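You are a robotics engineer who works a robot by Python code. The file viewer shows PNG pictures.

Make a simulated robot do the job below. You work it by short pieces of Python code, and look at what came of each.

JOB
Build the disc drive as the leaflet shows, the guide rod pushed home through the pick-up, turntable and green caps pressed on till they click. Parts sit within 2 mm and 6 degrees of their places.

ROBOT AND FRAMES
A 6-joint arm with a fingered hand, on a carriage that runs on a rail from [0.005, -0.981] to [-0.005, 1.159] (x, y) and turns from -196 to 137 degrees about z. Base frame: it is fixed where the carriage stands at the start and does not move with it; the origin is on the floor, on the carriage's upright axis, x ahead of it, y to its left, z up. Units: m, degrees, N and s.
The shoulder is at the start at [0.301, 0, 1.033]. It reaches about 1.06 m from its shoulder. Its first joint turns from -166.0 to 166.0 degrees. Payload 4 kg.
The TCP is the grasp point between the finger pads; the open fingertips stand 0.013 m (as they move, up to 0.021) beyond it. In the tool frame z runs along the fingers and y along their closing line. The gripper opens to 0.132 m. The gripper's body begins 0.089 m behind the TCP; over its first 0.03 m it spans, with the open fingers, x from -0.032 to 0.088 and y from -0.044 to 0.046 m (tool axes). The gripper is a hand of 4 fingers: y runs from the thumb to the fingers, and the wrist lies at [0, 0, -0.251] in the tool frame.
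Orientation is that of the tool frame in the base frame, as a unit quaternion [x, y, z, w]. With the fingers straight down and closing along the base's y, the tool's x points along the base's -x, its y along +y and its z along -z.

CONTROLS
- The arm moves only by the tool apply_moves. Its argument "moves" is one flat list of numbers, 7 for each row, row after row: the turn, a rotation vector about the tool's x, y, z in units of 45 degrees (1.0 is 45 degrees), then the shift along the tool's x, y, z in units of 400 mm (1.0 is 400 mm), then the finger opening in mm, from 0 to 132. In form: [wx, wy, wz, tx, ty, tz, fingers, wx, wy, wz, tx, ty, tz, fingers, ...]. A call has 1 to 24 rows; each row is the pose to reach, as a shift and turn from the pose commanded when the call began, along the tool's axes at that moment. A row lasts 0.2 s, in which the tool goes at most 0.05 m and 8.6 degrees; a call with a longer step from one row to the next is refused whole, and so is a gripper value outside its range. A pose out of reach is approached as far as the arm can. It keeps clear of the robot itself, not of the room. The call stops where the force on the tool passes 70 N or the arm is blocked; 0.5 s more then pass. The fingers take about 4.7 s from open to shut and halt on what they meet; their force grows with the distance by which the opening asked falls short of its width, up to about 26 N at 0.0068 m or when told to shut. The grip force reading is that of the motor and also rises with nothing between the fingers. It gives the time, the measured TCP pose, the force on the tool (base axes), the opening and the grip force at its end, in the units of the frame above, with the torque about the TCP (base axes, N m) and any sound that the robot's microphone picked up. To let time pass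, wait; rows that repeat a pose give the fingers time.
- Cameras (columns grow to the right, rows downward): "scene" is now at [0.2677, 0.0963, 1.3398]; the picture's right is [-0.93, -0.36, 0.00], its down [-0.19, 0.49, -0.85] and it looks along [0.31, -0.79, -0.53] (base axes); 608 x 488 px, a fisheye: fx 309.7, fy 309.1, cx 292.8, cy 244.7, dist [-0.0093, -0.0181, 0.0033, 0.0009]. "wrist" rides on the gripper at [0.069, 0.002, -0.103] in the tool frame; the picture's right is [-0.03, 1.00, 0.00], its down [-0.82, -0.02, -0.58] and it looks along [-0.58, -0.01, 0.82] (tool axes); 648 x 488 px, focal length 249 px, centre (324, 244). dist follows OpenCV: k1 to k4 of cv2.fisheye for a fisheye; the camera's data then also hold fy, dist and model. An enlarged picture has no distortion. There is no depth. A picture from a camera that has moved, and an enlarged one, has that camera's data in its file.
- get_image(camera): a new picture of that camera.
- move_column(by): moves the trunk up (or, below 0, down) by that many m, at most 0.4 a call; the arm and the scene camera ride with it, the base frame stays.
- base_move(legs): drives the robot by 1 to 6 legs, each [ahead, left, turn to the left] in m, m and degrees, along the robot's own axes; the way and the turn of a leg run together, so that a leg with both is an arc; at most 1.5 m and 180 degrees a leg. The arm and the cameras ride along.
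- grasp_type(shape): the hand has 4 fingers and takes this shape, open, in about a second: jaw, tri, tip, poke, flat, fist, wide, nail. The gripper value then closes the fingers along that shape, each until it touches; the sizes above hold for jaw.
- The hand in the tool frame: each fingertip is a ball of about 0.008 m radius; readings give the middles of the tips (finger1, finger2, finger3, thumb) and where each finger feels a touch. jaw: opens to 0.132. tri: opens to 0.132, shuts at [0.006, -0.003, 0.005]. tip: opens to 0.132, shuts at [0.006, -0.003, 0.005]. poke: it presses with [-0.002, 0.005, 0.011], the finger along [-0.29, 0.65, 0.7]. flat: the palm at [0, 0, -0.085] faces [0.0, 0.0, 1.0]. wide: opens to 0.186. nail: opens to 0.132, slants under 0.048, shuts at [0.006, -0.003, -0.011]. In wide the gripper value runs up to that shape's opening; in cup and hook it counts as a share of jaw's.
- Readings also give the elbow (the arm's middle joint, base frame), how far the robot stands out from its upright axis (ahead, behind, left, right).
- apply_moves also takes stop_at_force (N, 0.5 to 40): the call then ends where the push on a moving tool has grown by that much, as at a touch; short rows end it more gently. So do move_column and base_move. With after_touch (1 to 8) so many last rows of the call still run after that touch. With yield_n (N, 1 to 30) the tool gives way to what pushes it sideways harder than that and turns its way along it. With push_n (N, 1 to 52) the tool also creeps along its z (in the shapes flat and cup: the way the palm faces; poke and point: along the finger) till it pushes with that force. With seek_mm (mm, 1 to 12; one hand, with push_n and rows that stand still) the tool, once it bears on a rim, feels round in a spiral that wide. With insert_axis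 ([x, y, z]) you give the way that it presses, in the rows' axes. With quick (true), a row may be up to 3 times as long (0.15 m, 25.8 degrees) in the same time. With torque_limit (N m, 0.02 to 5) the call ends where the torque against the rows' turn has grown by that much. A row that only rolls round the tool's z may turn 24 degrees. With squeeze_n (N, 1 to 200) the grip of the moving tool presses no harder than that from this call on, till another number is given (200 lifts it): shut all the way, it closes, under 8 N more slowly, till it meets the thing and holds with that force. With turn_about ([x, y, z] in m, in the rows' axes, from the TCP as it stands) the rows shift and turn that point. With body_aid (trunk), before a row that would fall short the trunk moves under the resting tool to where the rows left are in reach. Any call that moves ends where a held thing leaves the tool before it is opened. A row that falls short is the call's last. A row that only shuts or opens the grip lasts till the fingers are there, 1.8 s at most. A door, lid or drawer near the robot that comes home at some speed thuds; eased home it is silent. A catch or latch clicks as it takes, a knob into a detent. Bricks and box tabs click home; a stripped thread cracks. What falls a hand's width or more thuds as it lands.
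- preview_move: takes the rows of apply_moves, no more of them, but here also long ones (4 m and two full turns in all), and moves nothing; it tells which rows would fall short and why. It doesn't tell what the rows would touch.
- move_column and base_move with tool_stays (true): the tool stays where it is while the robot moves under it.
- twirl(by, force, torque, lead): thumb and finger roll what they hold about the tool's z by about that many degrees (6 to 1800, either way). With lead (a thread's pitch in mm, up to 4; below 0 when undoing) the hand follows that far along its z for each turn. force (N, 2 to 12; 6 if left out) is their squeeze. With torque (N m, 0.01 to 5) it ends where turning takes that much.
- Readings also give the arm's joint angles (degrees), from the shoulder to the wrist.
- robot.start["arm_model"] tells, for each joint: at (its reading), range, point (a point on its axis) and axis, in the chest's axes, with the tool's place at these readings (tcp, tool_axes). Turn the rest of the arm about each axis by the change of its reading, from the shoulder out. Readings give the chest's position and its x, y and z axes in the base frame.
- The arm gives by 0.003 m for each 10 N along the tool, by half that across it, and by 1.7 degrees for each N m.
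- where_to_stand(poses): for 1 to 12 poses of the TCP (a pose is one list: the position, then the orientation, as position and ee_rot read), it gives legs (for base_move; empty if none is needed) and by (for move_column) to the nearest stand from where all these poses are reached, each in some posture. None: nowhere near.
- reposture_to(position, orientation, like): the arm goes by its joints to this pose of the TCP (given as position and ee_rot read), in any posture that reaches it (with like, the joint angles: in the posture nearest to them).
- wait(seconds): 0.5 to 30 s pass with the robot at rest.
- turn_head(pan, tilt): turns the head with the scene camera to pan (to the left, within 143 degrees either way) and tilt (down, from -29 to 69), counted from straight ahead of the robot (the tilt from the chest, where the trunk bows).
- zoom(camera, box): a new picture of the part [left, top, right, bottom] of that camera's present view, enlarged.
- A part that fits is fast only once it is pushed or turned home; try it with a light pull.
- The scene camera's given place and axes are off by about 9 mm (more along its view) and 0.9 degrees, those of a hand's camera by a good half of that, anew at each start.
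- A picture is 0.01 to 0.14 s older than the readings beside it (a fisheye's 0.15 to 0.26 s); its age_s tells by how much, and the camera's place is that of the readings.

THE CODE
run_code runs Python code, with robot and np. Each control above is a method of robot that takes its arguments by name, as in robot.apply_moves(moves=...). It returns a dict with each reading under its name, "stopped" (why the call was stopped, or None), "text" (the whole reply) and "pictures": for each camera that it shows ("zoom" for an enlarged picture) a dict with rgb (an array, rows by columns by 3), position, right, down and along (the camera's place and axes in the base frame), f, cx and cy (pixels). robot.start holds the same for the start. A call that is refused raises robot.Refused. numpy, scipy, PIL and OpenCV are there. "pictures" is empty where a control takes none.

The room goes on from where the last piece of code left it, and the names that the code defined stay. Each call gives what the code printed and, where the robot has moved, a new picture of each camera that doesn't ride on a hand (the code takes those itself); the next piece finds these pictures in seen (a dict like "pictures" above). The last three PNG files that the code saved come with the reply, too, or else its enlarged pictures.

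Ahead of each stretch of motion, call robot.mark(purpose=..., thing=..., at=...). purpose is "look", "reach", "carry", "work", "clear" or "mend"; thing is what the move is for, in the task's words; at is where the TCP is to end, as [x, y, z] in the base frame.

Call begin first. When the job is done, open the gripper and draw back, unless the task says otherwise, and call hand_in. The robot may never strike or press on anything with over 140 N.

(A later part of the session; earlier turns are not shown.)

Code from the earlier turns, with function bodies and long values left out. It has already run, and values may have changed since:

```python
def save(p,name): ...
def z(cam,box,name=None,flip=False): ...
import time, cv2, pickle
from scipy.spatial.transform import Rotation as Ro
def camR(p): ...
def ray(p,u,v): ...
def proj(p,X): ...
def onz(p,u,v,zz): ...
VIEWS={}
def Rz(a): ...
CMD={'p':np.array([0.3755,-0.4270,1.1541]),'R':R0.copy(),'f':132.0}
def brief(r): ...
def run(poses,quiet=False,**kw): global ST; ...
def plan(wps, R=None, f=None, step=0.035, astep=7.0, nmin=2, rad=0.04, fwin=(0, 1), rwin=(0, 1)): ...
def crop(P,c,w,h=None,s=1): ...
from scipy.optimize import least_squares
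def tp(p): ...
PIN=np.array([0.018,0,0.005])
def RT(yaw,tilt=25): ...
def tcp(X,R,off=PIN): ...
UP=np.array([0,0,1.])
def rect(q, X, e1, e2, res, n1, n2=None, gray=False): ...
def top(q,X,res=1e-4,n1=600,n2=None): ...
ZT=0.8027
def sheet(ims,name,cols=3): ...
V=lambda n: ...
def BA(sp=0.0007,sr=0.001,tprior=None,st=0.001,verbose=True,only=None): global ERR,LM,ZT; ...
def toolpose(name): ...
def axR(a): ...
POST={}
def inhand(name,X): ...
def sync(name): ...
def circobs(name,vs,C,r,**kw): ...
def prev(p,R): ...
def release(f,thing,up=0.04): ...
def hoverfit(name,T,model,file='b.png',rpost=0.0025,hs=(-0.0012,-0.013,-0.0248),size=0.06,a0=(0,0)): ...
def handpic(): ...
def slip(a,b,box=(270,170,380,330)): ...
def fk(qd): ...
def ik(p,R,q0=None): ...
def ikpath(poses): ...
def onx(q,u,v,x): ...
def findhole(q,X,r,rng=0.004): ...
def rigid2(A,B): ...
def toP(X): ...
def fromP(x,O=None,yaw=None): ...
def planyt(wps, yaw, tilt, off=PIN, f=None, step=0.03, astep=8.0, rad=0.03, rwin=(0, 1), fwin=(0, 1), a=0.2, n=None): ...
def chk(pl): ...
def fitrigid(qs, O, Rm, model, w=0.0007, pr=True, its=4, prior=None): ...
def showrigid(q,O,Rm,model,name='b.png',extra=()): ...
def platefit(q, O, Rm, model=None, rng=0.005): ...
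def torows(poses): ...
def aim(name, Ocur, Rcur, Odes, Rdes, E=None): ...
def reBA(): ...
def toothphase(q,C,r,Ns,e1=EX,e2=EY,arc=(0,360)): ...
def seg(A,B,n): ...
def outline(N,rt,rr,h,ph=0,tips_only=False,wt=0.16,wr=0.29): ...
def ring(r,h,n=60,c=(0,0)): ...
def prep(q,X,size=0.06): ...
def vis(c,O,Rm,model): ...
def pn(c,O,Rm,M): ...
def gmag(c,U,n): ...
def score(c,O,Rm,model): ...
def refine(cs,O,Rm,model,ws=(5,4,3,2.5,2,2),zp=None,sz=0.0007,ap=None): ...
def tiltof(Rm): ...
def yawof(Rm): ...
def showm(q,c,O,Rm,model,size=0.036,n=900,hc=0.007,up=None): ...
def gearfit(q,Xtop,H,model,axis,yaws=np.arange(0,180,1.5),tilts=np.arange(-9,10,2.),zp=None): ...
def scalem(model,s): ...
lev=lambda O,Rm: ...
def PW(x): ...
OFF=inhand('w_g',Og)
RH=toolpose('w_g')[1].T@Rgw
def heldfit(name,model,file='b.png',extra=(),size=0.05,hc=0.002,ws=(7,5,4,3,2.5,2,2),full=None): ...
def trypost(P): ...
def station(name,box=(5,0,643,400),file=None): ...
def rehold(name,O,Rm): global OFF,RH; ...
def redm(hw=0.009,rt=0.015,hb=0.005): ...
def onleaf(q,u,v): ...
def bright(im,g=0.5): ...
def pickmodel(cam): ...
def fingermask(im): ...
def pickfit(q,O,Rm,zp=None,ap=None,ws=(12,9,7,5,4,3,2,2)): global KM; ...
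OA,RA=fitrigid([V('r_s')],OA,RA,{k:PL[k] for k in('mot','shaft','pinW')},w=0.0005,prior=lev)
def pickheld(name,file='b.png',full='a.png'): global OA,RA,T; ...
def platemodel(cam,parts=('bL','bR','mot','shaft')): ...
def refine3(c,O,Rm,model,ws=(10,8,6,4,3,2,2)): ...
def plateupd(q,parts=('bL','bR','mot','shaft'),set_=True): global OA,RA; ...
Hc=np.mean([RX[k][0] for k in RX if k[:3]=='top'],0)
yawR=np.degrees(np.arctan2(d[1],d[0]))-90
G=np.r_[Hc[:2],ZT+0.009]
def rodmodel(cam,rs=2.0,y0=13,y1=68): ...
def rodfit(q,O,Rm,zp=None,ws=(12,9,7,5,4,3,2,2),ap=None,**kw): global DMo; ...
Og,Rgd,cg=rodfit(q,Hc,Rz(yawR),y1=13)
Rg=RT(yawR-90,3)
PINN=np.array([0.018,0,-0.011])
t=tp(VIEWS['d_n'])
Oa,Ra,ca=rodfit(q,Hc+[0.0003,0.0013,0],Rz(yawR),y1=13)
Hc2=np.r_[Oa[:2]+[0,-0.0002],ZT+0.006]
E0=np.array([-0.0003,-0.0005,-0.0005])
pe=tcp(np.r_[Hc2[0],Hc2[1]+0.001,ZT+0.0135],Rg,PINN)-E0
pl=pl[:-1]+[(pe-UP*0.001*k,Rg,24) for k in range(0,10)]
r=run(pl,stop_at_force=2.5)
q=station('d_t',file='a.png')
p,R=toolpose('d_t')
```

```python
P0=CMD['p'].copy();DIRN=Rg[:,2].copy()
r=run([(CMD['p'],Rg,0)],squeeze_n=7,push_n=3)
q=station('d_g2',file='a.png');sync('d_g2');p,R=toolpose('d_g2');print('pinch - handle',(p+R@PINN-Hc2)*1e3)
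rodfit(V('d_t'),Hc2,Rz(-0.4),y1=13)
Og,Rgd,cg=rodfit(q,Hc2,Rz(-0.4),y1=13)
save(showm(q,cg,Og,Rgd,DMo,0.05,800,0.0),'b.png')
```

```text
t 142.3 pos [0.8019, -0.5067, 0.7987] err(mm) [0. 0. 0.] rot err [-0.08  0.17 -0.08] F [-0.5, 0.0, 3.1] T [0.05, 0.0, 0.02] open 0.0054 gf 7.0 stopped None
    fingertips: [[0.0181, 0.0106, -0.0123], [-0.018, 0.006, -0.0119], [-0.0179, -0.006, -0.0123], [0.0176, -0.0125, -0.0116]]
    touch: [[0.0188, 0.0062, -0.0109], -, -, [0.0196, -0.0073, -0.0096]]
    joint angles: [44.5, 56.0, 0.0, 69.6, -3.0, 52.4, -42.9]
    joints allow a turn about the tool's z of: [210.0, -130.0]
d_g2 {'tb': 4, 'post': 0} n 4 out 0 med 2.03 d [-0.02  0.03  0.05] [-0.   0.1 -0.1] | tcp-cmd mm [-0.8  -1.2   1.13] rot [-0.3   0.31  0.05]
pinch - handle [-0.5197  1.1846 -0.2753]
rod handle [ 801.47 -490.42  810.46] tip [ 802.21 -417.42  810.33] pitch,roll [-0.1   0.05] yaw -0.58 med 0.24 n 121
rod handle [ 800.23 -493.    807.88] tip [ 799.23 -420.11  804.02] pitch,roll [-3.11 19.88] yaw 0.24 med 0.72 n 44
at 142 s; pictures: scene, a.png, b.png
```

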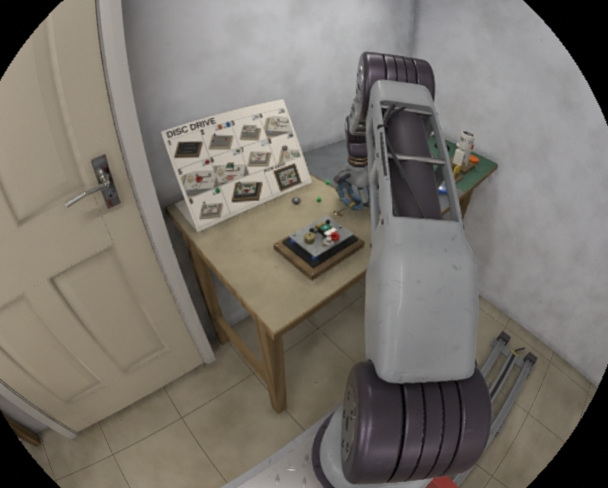

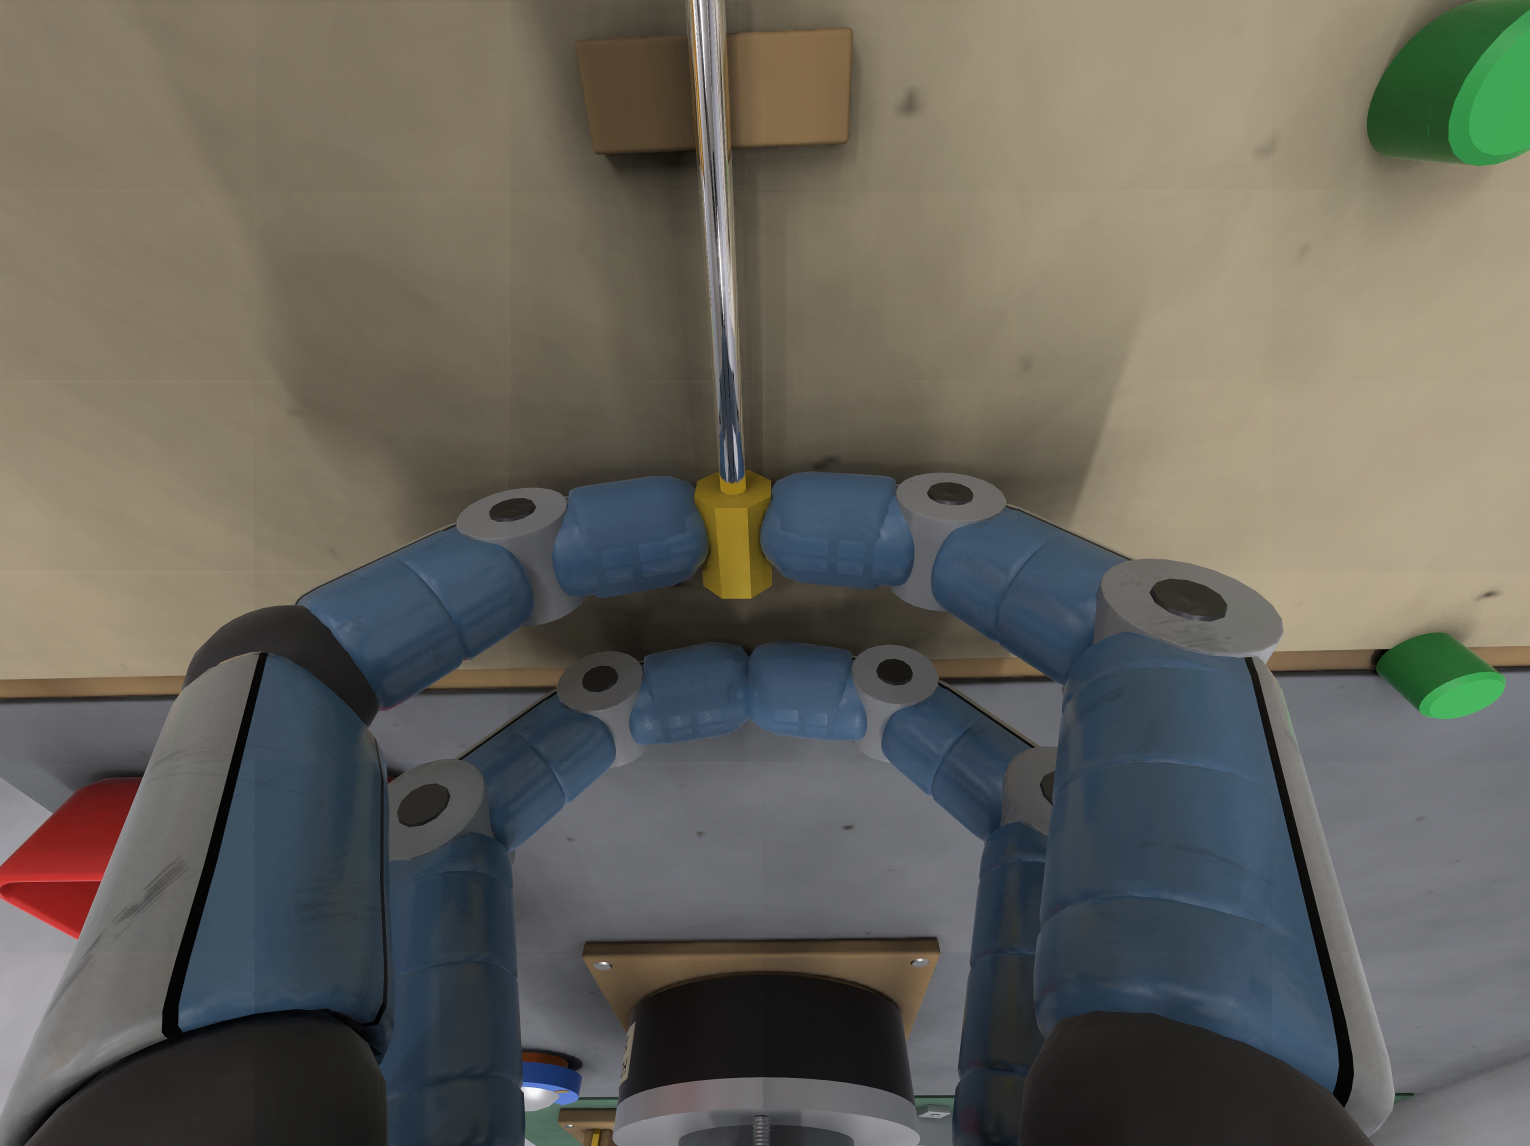

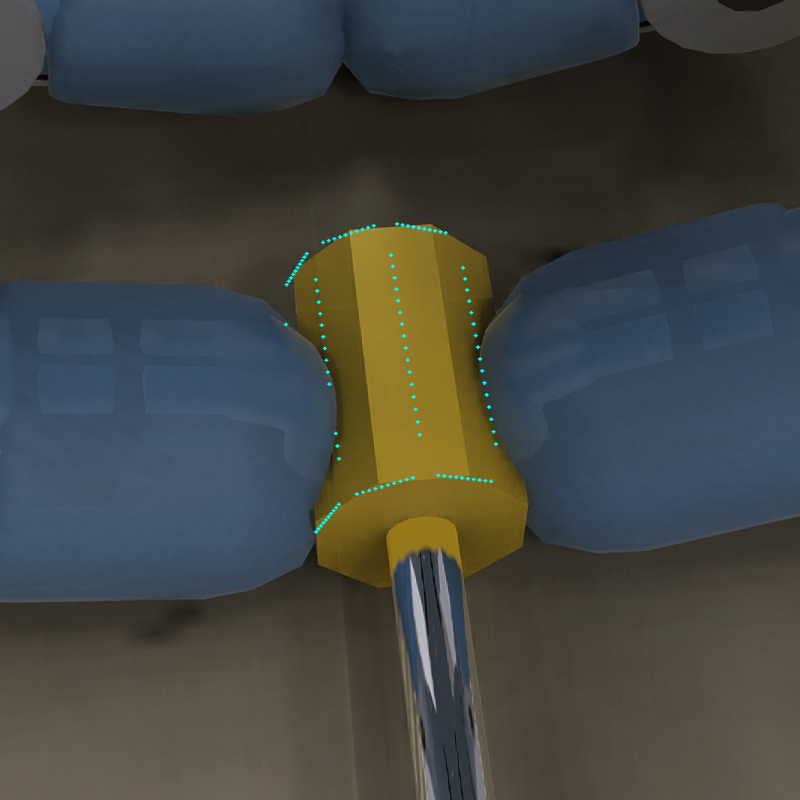

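```python
Og,Rgd,cg=rodfit(q,Hc2+[-0.0013,0,0.0003],Rz(-0.2),y1=13,ws=(8,6,5,4,3,2,2));rehold('d_g2',Og,Rgd)
def shaftline(q,O,Rm,y0=0.02,y1=0.062):
    # sideways offset and width of the shaft in the rod's own plane
    im=rect(q,O+Rm[:,1]*(y0+y1)/2,Rm[:,1],Rm[:,0],3e-5,int((y1-y0)/3e-5),300);return im
TIPY=0.073
robot.mark(purpose='carry',thing='guide rod',at=tcp(PW([0.018,-0.101-TIPY,0.0095]),Rg,OFF).tolist())
r=run(plan([CMD['p']+UP*0.02],step=0.007))
q=station('d_l',file='a.png');p,R=toolpose('d_l');print('pred',(p+R@OFF)*1e3,tiltof(R@RH))
Oh,Rh,ch=rodfit(q,p+R@OFF,R@RH,y1=13,ws=(10,8,6,5,4,3,2,2))
save(showm(q,ch,Oh,Rh,DMo,0.05,600,0.0),'b.png')
SZ=z('scene',[300,180,360,240]);save(cv2.resize(SZ['rgb'],None,fx=2,fy=2,interpolation=cv2.INTER_CUBIC),'c.png')
```

```text
rod handle [ 800.21 -490.66  810.62] tip [ 801.15 -417.67  810.5 ] pitch,roll [-0.1  -0.59] yaw -0.74 med 0.14 n 97
t 143.5 pos [0.8017, -0.5066, 0.8173] err(mm) [-0.3  1.  -3. ] rot err [-0.24  0.17 -0.08] F [0.4, -0.8, -0.1] T [-0.01, -0.01, -0.02] open 0.0048 gf 7.0 stopped None
    fingertips: [[0.0174, 0.011, -0.0115], [-0.018, 0.006, -0.0119], [-0.0179, -0.006, -0.0123], [0.0176, -0.0125, -0.0116]]
    touch: [[0.0195, 0.0045, -0.0115], -, -, [0.0177, -0.0076, -0.0107]]
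    joint angles: [44.5, 54.5, 0.0, 69.5, -3.0, 53.8, -43.0]
    joints allow a turn about the tool's z of: [210.0, -130.0]
d_l {'tb': 7, 'post': 0} n 7 out 0 med 0.96 d [-0.01 -0.13 -0.03] [-0.6 -1.   0. ] | tcp-cmd mm [-1.25  0.04 -2.26] rot [-0.22  0.19 -0.04]
pred [ 799.8272 -490.3134  828.8892] [-0.02 -0.7 ]
rod handle [ 799.9  -490.43  828.43] tip [ 800.83 -417.43  827.89] pitch,roll [-0.44 -1.38] yaw -0.72 med 0.24 n 99
at 143 s; pictures: scene, a.png, b.png, c.png
```

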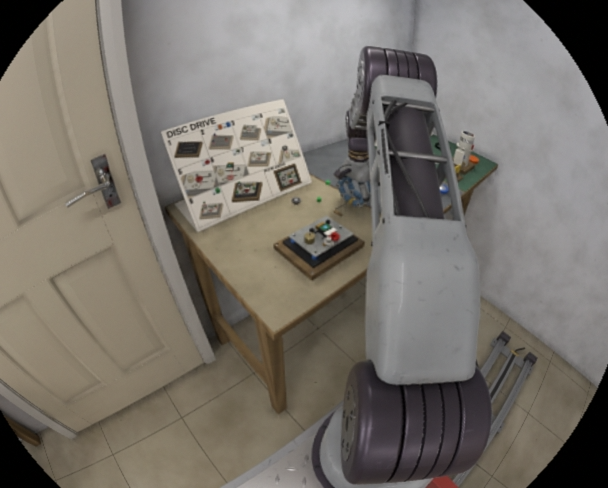

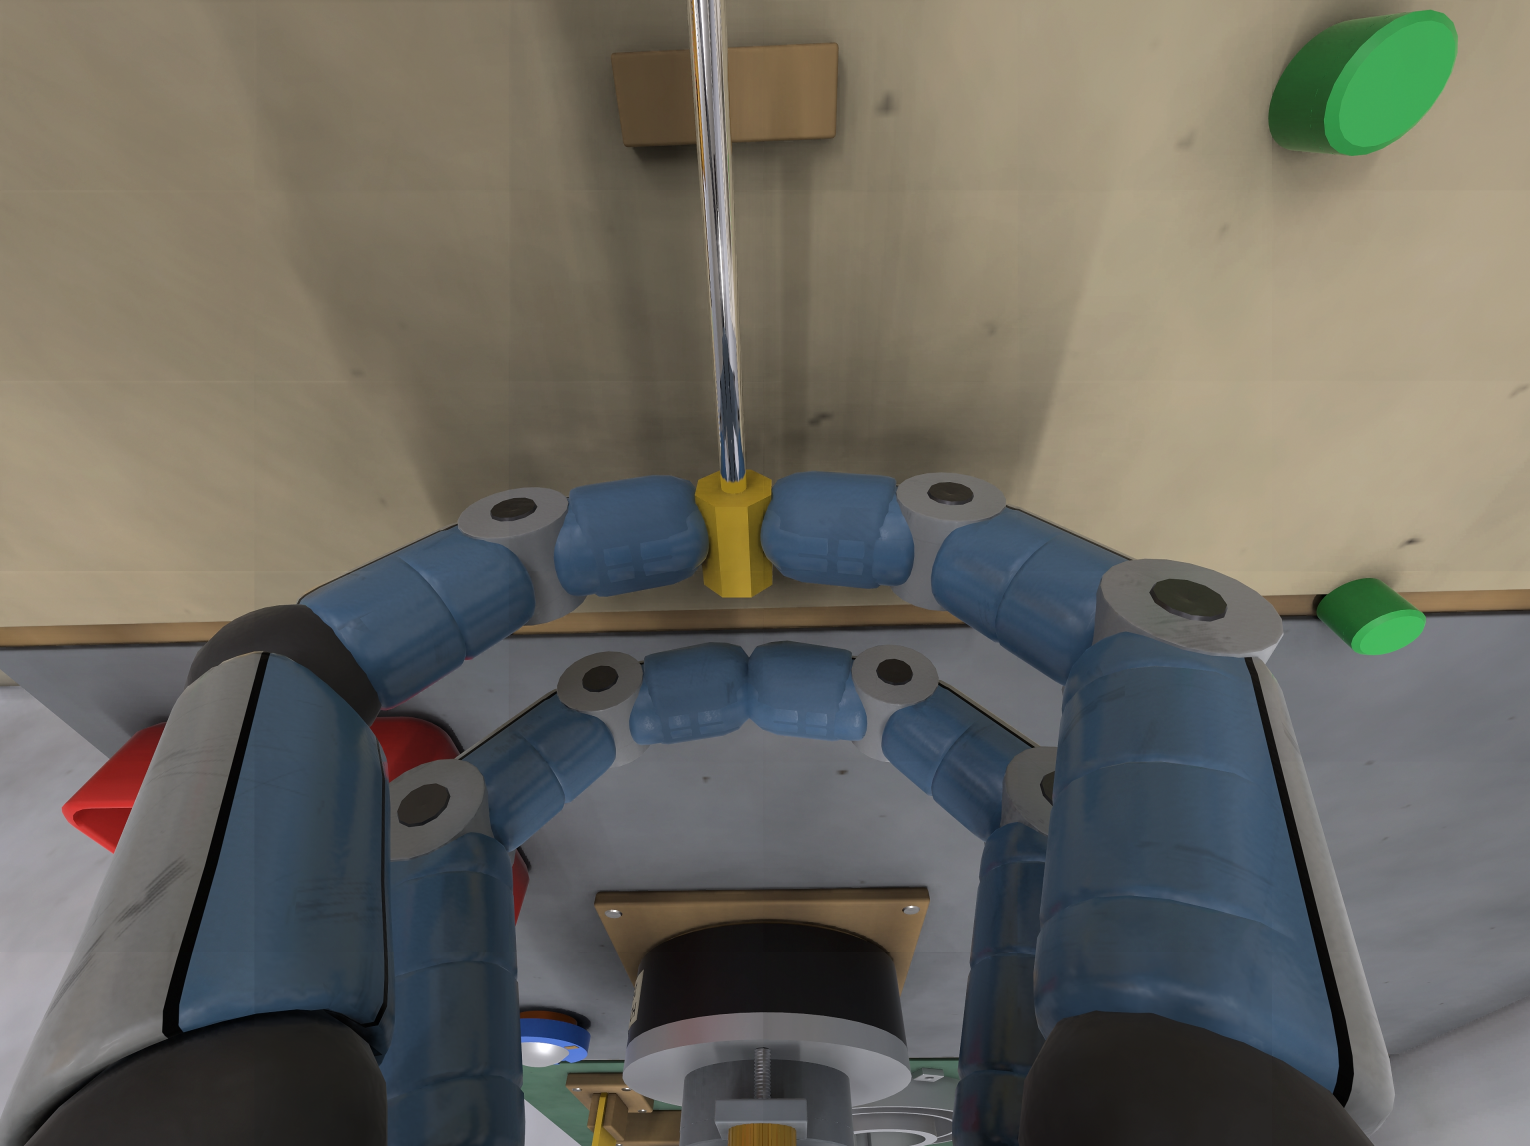

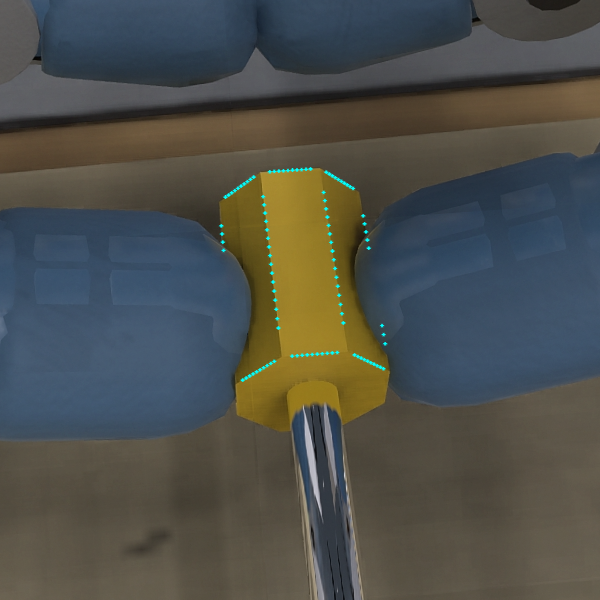

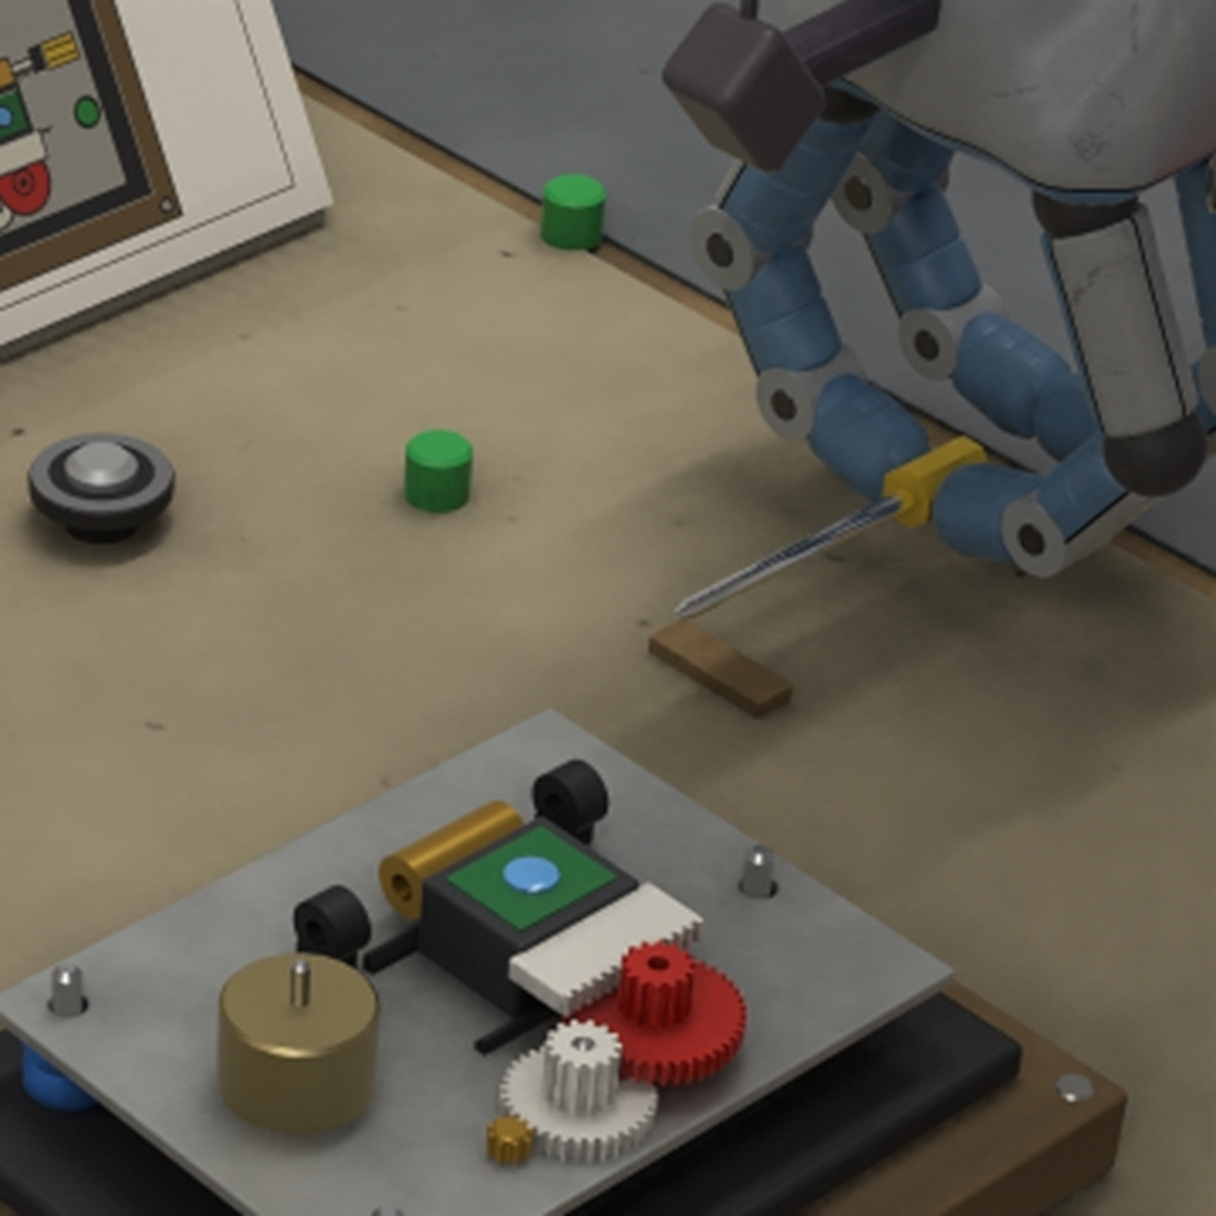

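```python
S2=dict(SZ);S2.update(f=SZ['f']*2,cx=SZ['cx']*2+0.5,cy=SZ['cy']*2+0.5)
sp=[(POST['postR']+UP*0.0013,(759,849)),(POST['postFL']+UP*0.0013,(67,969)),(PW([0,-0.016,0.025]),(301,963)),(PW([-0.03052,-0.06605,0.018]),(658,963)),(PW([-0.03455,-0.04624,0.014]),(584,1044)),(LM['scrNR'],(1074,1087))]
SC=np.zeros(6)
def sc(p,x=None):
    x=SC if x is None else x;Rm=Ro.from_rotvec(x[:3]).as_matrix()@camR(p);q=dict(p);q.update(position=p['position']+x[3:],right=Rm[:,0],down=Rm[:,1],along=Rm[:,2]);return q
def scfit():
    global SC
    o=least_squares(lambda x:np.r_[np.concatenate([proj(sc(S2,x),X)-u for X,u in sp]),x[:3]/0.02,x[3:]/0.01],SC,x_scale=1e-3);SC=o.x;print(np.degrees(SC[:3]),SC[3:]*1e3,np.round(o.fun[:-6],1))
scfit()
tbn=[n for n in LM if n[:2]=='tb'];tbX=np.array([LM[n] for n in tbn])
for u in((643,622),(154,726),(506,254),(17,431),(385,782)):
    d=np.linalg.norm(proj(sc(S2),tbX)-u,axis=1);print(round(d.min(),1),end=' ')
    if d.min()<12: sp.append((tbX[d.argmin()],u))
scfit()
def scenetip(S,uv,O,Rm):
    # the tip lies on the scene ray and in the upright plane through the shaft
    o,d=ray(sc(S),*uv);n=np.cross(Rm[:,1],UP);return o+d*((O-o)@n)/(d@n)
print('tip by scene',scenetip(S2,(677,611),Oh,Rh)*1e3,'pred px',proj(sc(S2),Oh+Rh[:,1]*0.073))
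rehold('d_l',Oh,Rh);E0=np.array([-0.0006,-0.0003,-0.0018])
T=PW([0.018,-0.103-TIPY,0.0099])
pc,Rc=aim('d_l',Oh,Rh,T,RA)
pl=plan([np.r_[CMD['p'][:2]*0.75+pc[:2]*0.25,pc[2]+0.002]-[0,0.012,0],pc-[0,0.025,0],pc],R=Rc,step=0.014,rad=0.03);chk(pl)
print([(p+R@OFF+(R@RH)[:,1]*0.073).round(3) for p,R,f in pl])
r=run(pl,squeeze_n=9)
def rodheld(name,box=(305,195,365,255)):
    q=station(name,file='a.png');sync(name);p,R=toolpose(name);print('pred',(p+R@OFF)*1e3,tiltof(R@RH))
    O,Rm,c=rodfit(q,p+R@OFF,R@RH,y1=13,ws=(8,6,5,4,3,2,2));print('in plate: handle',RA.T@(O-OA)*1e3,'tip',RA.T@(O+Rm[:,1]*TIPY-OA)*1e3)
    S=crop(z('scene',list(box)),(304,304),608,608,2);s=sc(S);s['rgb']=S['rgb'].copy()
    for X,col in((O+Rm[:,1]*TIPY,(0,255,255)),(PW([0.018,-0.091,0.0095]),(255,255,0)),(PW([0,-0.067,0.0172]),(255,0,0))): cv2.circle(s['rgb'],tuple(np.round(proj(s,X)).astype(int)),2,col,-1)
    save(s,'c.png');return O,Rm,q,S
Oh,Rh,q,S=rodheld('d_p')
```

```text
[ 0.8324  0.6613 -1.4555] [9.402  3.2655 0.1848] [ 1.2  1.3 -0.4  0.1 -0.  -0.8 -1.2 -0.   0.7  0.5 -0.3 -1. ]
167.2 4.8 4.9 3.6 3.9 [ 0.8778  0.8    -1.3663] [10.2097  1.8225  1.0069] [ 1.6  0.9 -1.  -1.  -0.6 -1.2 -1.3  0.1  0.3  0.8  0.  -0.6  3.9  0.6 -1.7 -0.7 -0.3 -0.6 -0.9  1.6]
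tip by scene [ 800.8257 -418.051   826.5466] pred px [675.1256 606.0865]
rows 12 max step mm 12.78534052889251 deg 0.17860710916177855
q end [ 42.9  41.4  -0.   91.3  -3.8  46.6 -41.3   0. ] max dq [0.6 1.8 0.  3.2 0.2 1.4 0.7 0. ] min [ 42.9  41.4  -0.   69.2  -3.8  46.6 -43.7   0. ] max [ 44.9  54.4  -0.   91.3  -2.6  54.8 -41.3   0. ]
every row is in reach
fingertips at the last pose, as now bent (base frame): [[0.756, -0.409, 0.856], [0.751, -0.445, 0.859], [0.739, -0.446, 0.859], [0.733, -0.41, 0.857]]
[array([ 0.801, -0.417,  0.832]), array([ 0.798, -0.416,  0.838]), array([ 0.794, -0.413,  0.847]), array([ 0.786, -0.407,  0.855]), array([ 0.777, -0.398,  0.859]), array([ 0.768, -0.389,  0.86 ]), array([ 0.759, -0.379,  0.86 ]), array([ 0.752, -0.369,  0.859]), array([ 0.746, -0.358,  0.859]), array([ 0.744, -0.347,  0.859]), array([ 0.744, -0.341,  0.859]), array([ 0.744, -0.339,  0.859])]
t 146.3 pos [0.7459, -0.428, 0.8471] err(mm) [ 0.9  0.7 -1.2] rot err [-0.03 -0.22 -0.16] F [-0.1, 0.1, -0.1] T [-0.02, 0.0, 0.0] open 0.0043 gf 8.8 stopped None
    fingertips: [[0.0174, 0.011, -0.0115], [-0.018, 0.006, -0.0119], [-0.0179, -0.006, -0.0123], [0.0176, -0.0125, -0.0116]]
    touch: [[0.0198, 0.0055, -0.0116], -, -, [0.018, -0.0063, -0.0103]]
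    joint angles: [42.8, 41.3, 0.0, 91.8, -3.7, 46.1, -41.1]
    joints allow a turn about the tool's z of: [210.0, -130.0]
d_p {'tb': 6, 'post': 1} n 7 out 0 med 0.33 d [-0.06 -0.05  0.02] [-0.6  0.7 -0.4] | tcp-cmd mm [-0.45  0.98 -1.42] rot [-0.05 -0.2  -0.21]
pred [ 743.804  -410.7014  857.4548] [ 0.17 -0.39]
rod handle [ 743.68 -410.73  857.44] tip [ 743.98 -337.73  857.84] pitch,roll [0.32 0.29] yaw -0.23 med 0.13 n 98
in plate: handle [  18.0055 -174.7735   10.3098] tip [  18.2777 -101.7752   10.7127]
at 146 s; pictures: scene, a.png, c.png
```

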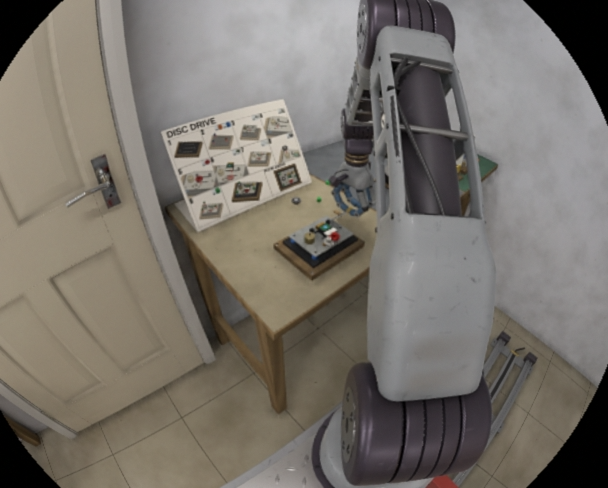

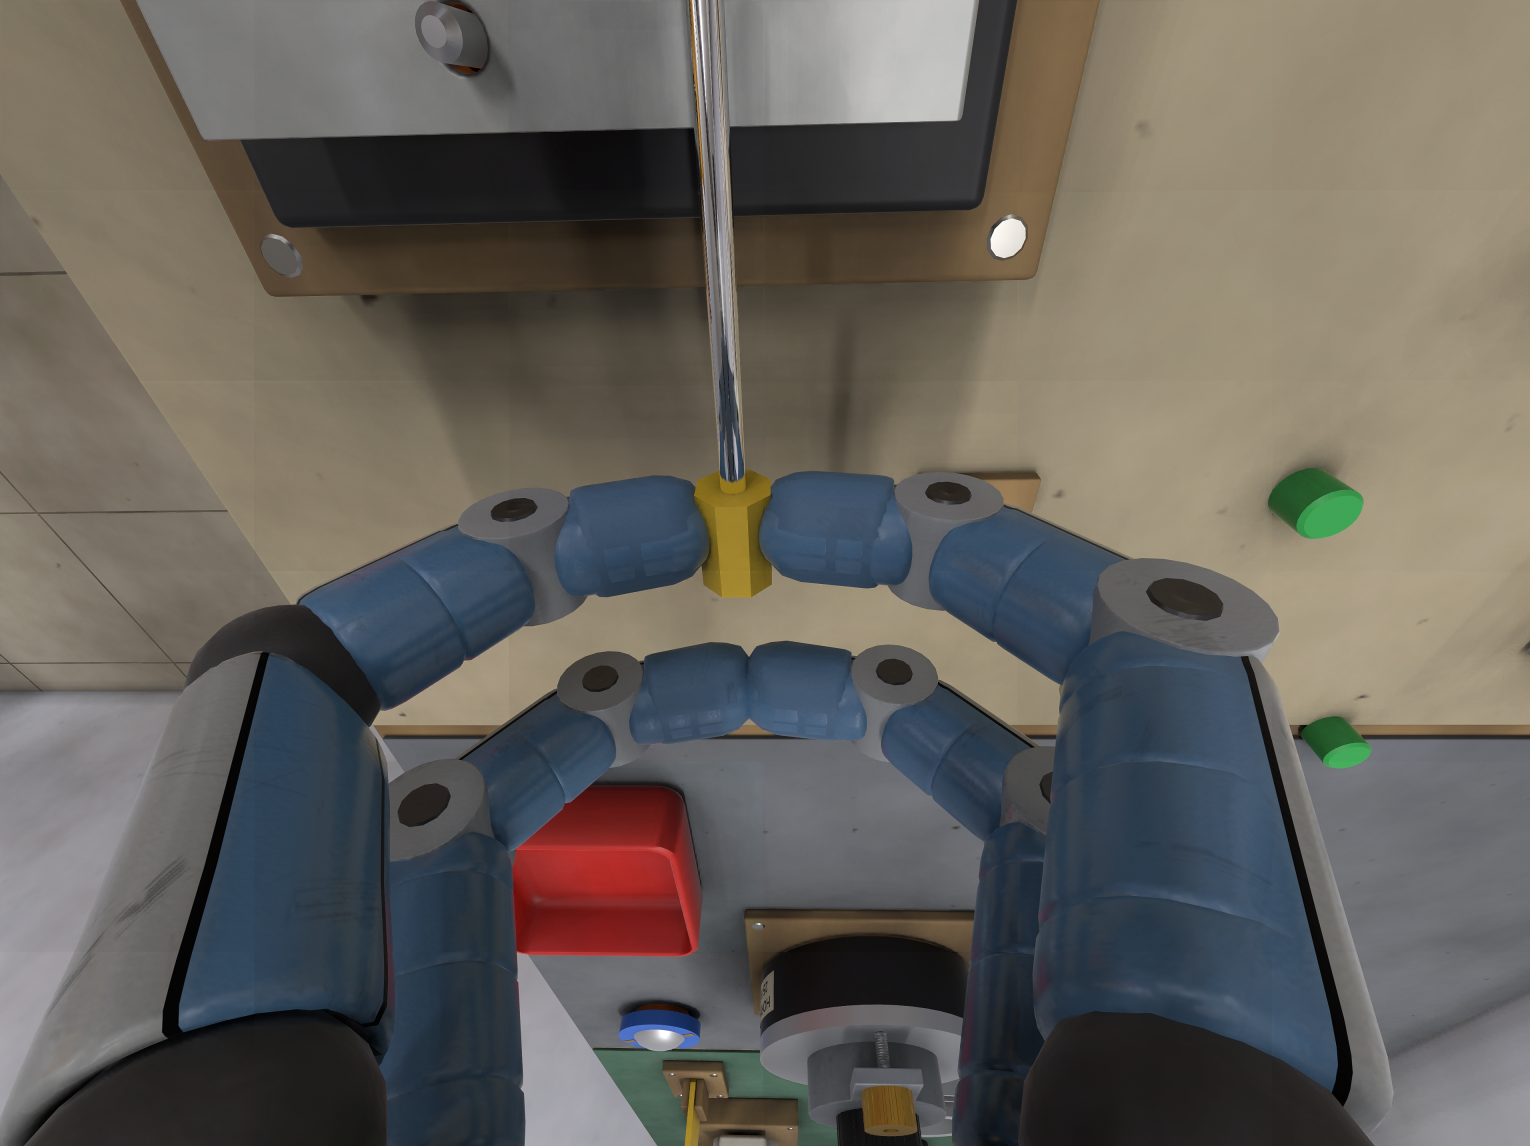

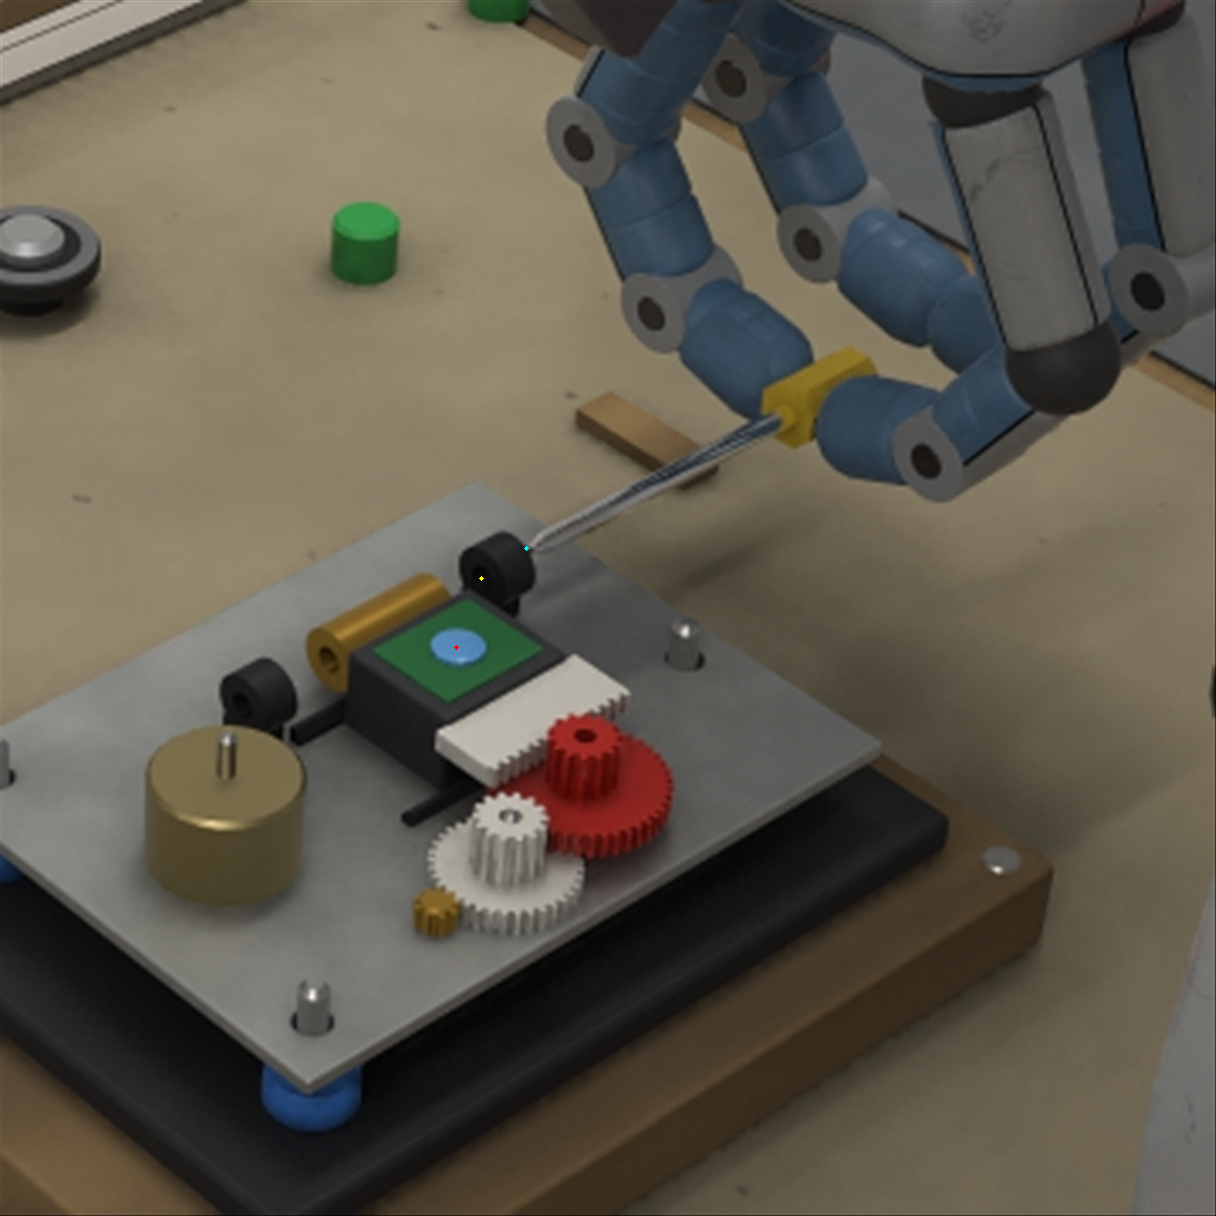

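```python
def rodtop(q,v0=-0.085):
    res=7e-5;X=PW([0.018,v0,0.0095]);im=rect(q,X,-RA[:,1],-RA[:,0],res,1600,400).copy()
    for y in(199.5-2e-3/res,199.5+2e-3/res):
        for x in range(0,1600,40): cv2.line(im,(x,int(round(y))),(x+6,int(round(y))),(0,255,255),1)
    for v in range(-200,0,10):
        x=int(799.5-(v*1e-3-v0)/res)
        if 0<=x<1600: cv2.line(im,(x,0),(x,10),(255,255,0),1);cv2.putText(im,str(v),(x-18,24),0,0.45,(255,255,0))
    return im
im0=rodtop(q,-0.14)
rehold('d_p',Oh,Rh);VV=RA[:,1].copy()
def advance(duz,ds,**kw):
    global P0,DIRN
    P0=CMD['p']+np.array([duz[0],0,duz[1]])*1e-3;DIRN=VV
    r=run([(P0+DIRN*d*1e-3,CMD['R'],CMD['f']) for d in np.cumsum(ds)],**kw)
    if CMD.get('unsure'): CMD['p']=P0+DIRN*((np.array(r['position'])-E0-P0)@DIRN)
    return r
robot.mark(purpose='work',thing='guide rod',at=(CMD['p']+VV*0.0675).tolist())
r=advance([-0.1,-0.3],[0.8,1.5,1.5,1.5,1.5,1.7,2,2.5,2.5,2.5,1.5,0.5],stop_at_force=3)
Oh,Rh,q,S=rodheld('d_p2');sheet([im0,rodtop(q,-0.12)],'b.png',1)
```

```text
t 149.2 pos [0.7449, -0.408, 0.846] err(mm) [-0.   0.7 -2. ] rot err [ 0.05 -0.3  -0.16] F [0.0, -0.6, 0.3] T [0.0, 0.0, 0.03] open 0.0043 gf 9.2 stopped None
    fingertips: [[0.0174, 0.011, -0.0115], [-0.018, 0.006, -0.0119], [-0.0179, -0.006, -0.0123], [0.0176, -0.0125, -0.0116]]
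    touch: [[0.0189, 0.0053, -0.0108], -, -, [0.0177, -0.007, -0.0108]]
    joint angles: [41.5, 39.9, 0.0, 94.6, -3.8, 44.7, -39.6]
    joints allow a turn about the tool's z of: [210.0, -130.0]
d_p2 {'tb': 9, 'post': 1} n 9 out 0 med 0.58 d [-0.01 -0.04 -0.02] [ 1.5 -0.  -0.2] | tcp-cmd mm [-0.41  0.34 -1.34] rot [-0.02 -0.19 -0.22]
pred [ 743.6323 -391.3667  857.2271] [0.35 0.3 ]
rod handle [ 743.63 -391.35  857.26] tip [ 743.88 -318.35  857.58] pitch,roll [0.25 0.33] yaw -0.19 med 0.14 n 92
in plate: handle [  17.9508 -155.3942   10.1258] tip [ 18.172  -82.3952  10.4465]
at 149 s; pictures: scene, a.png, c.png, b.png
```

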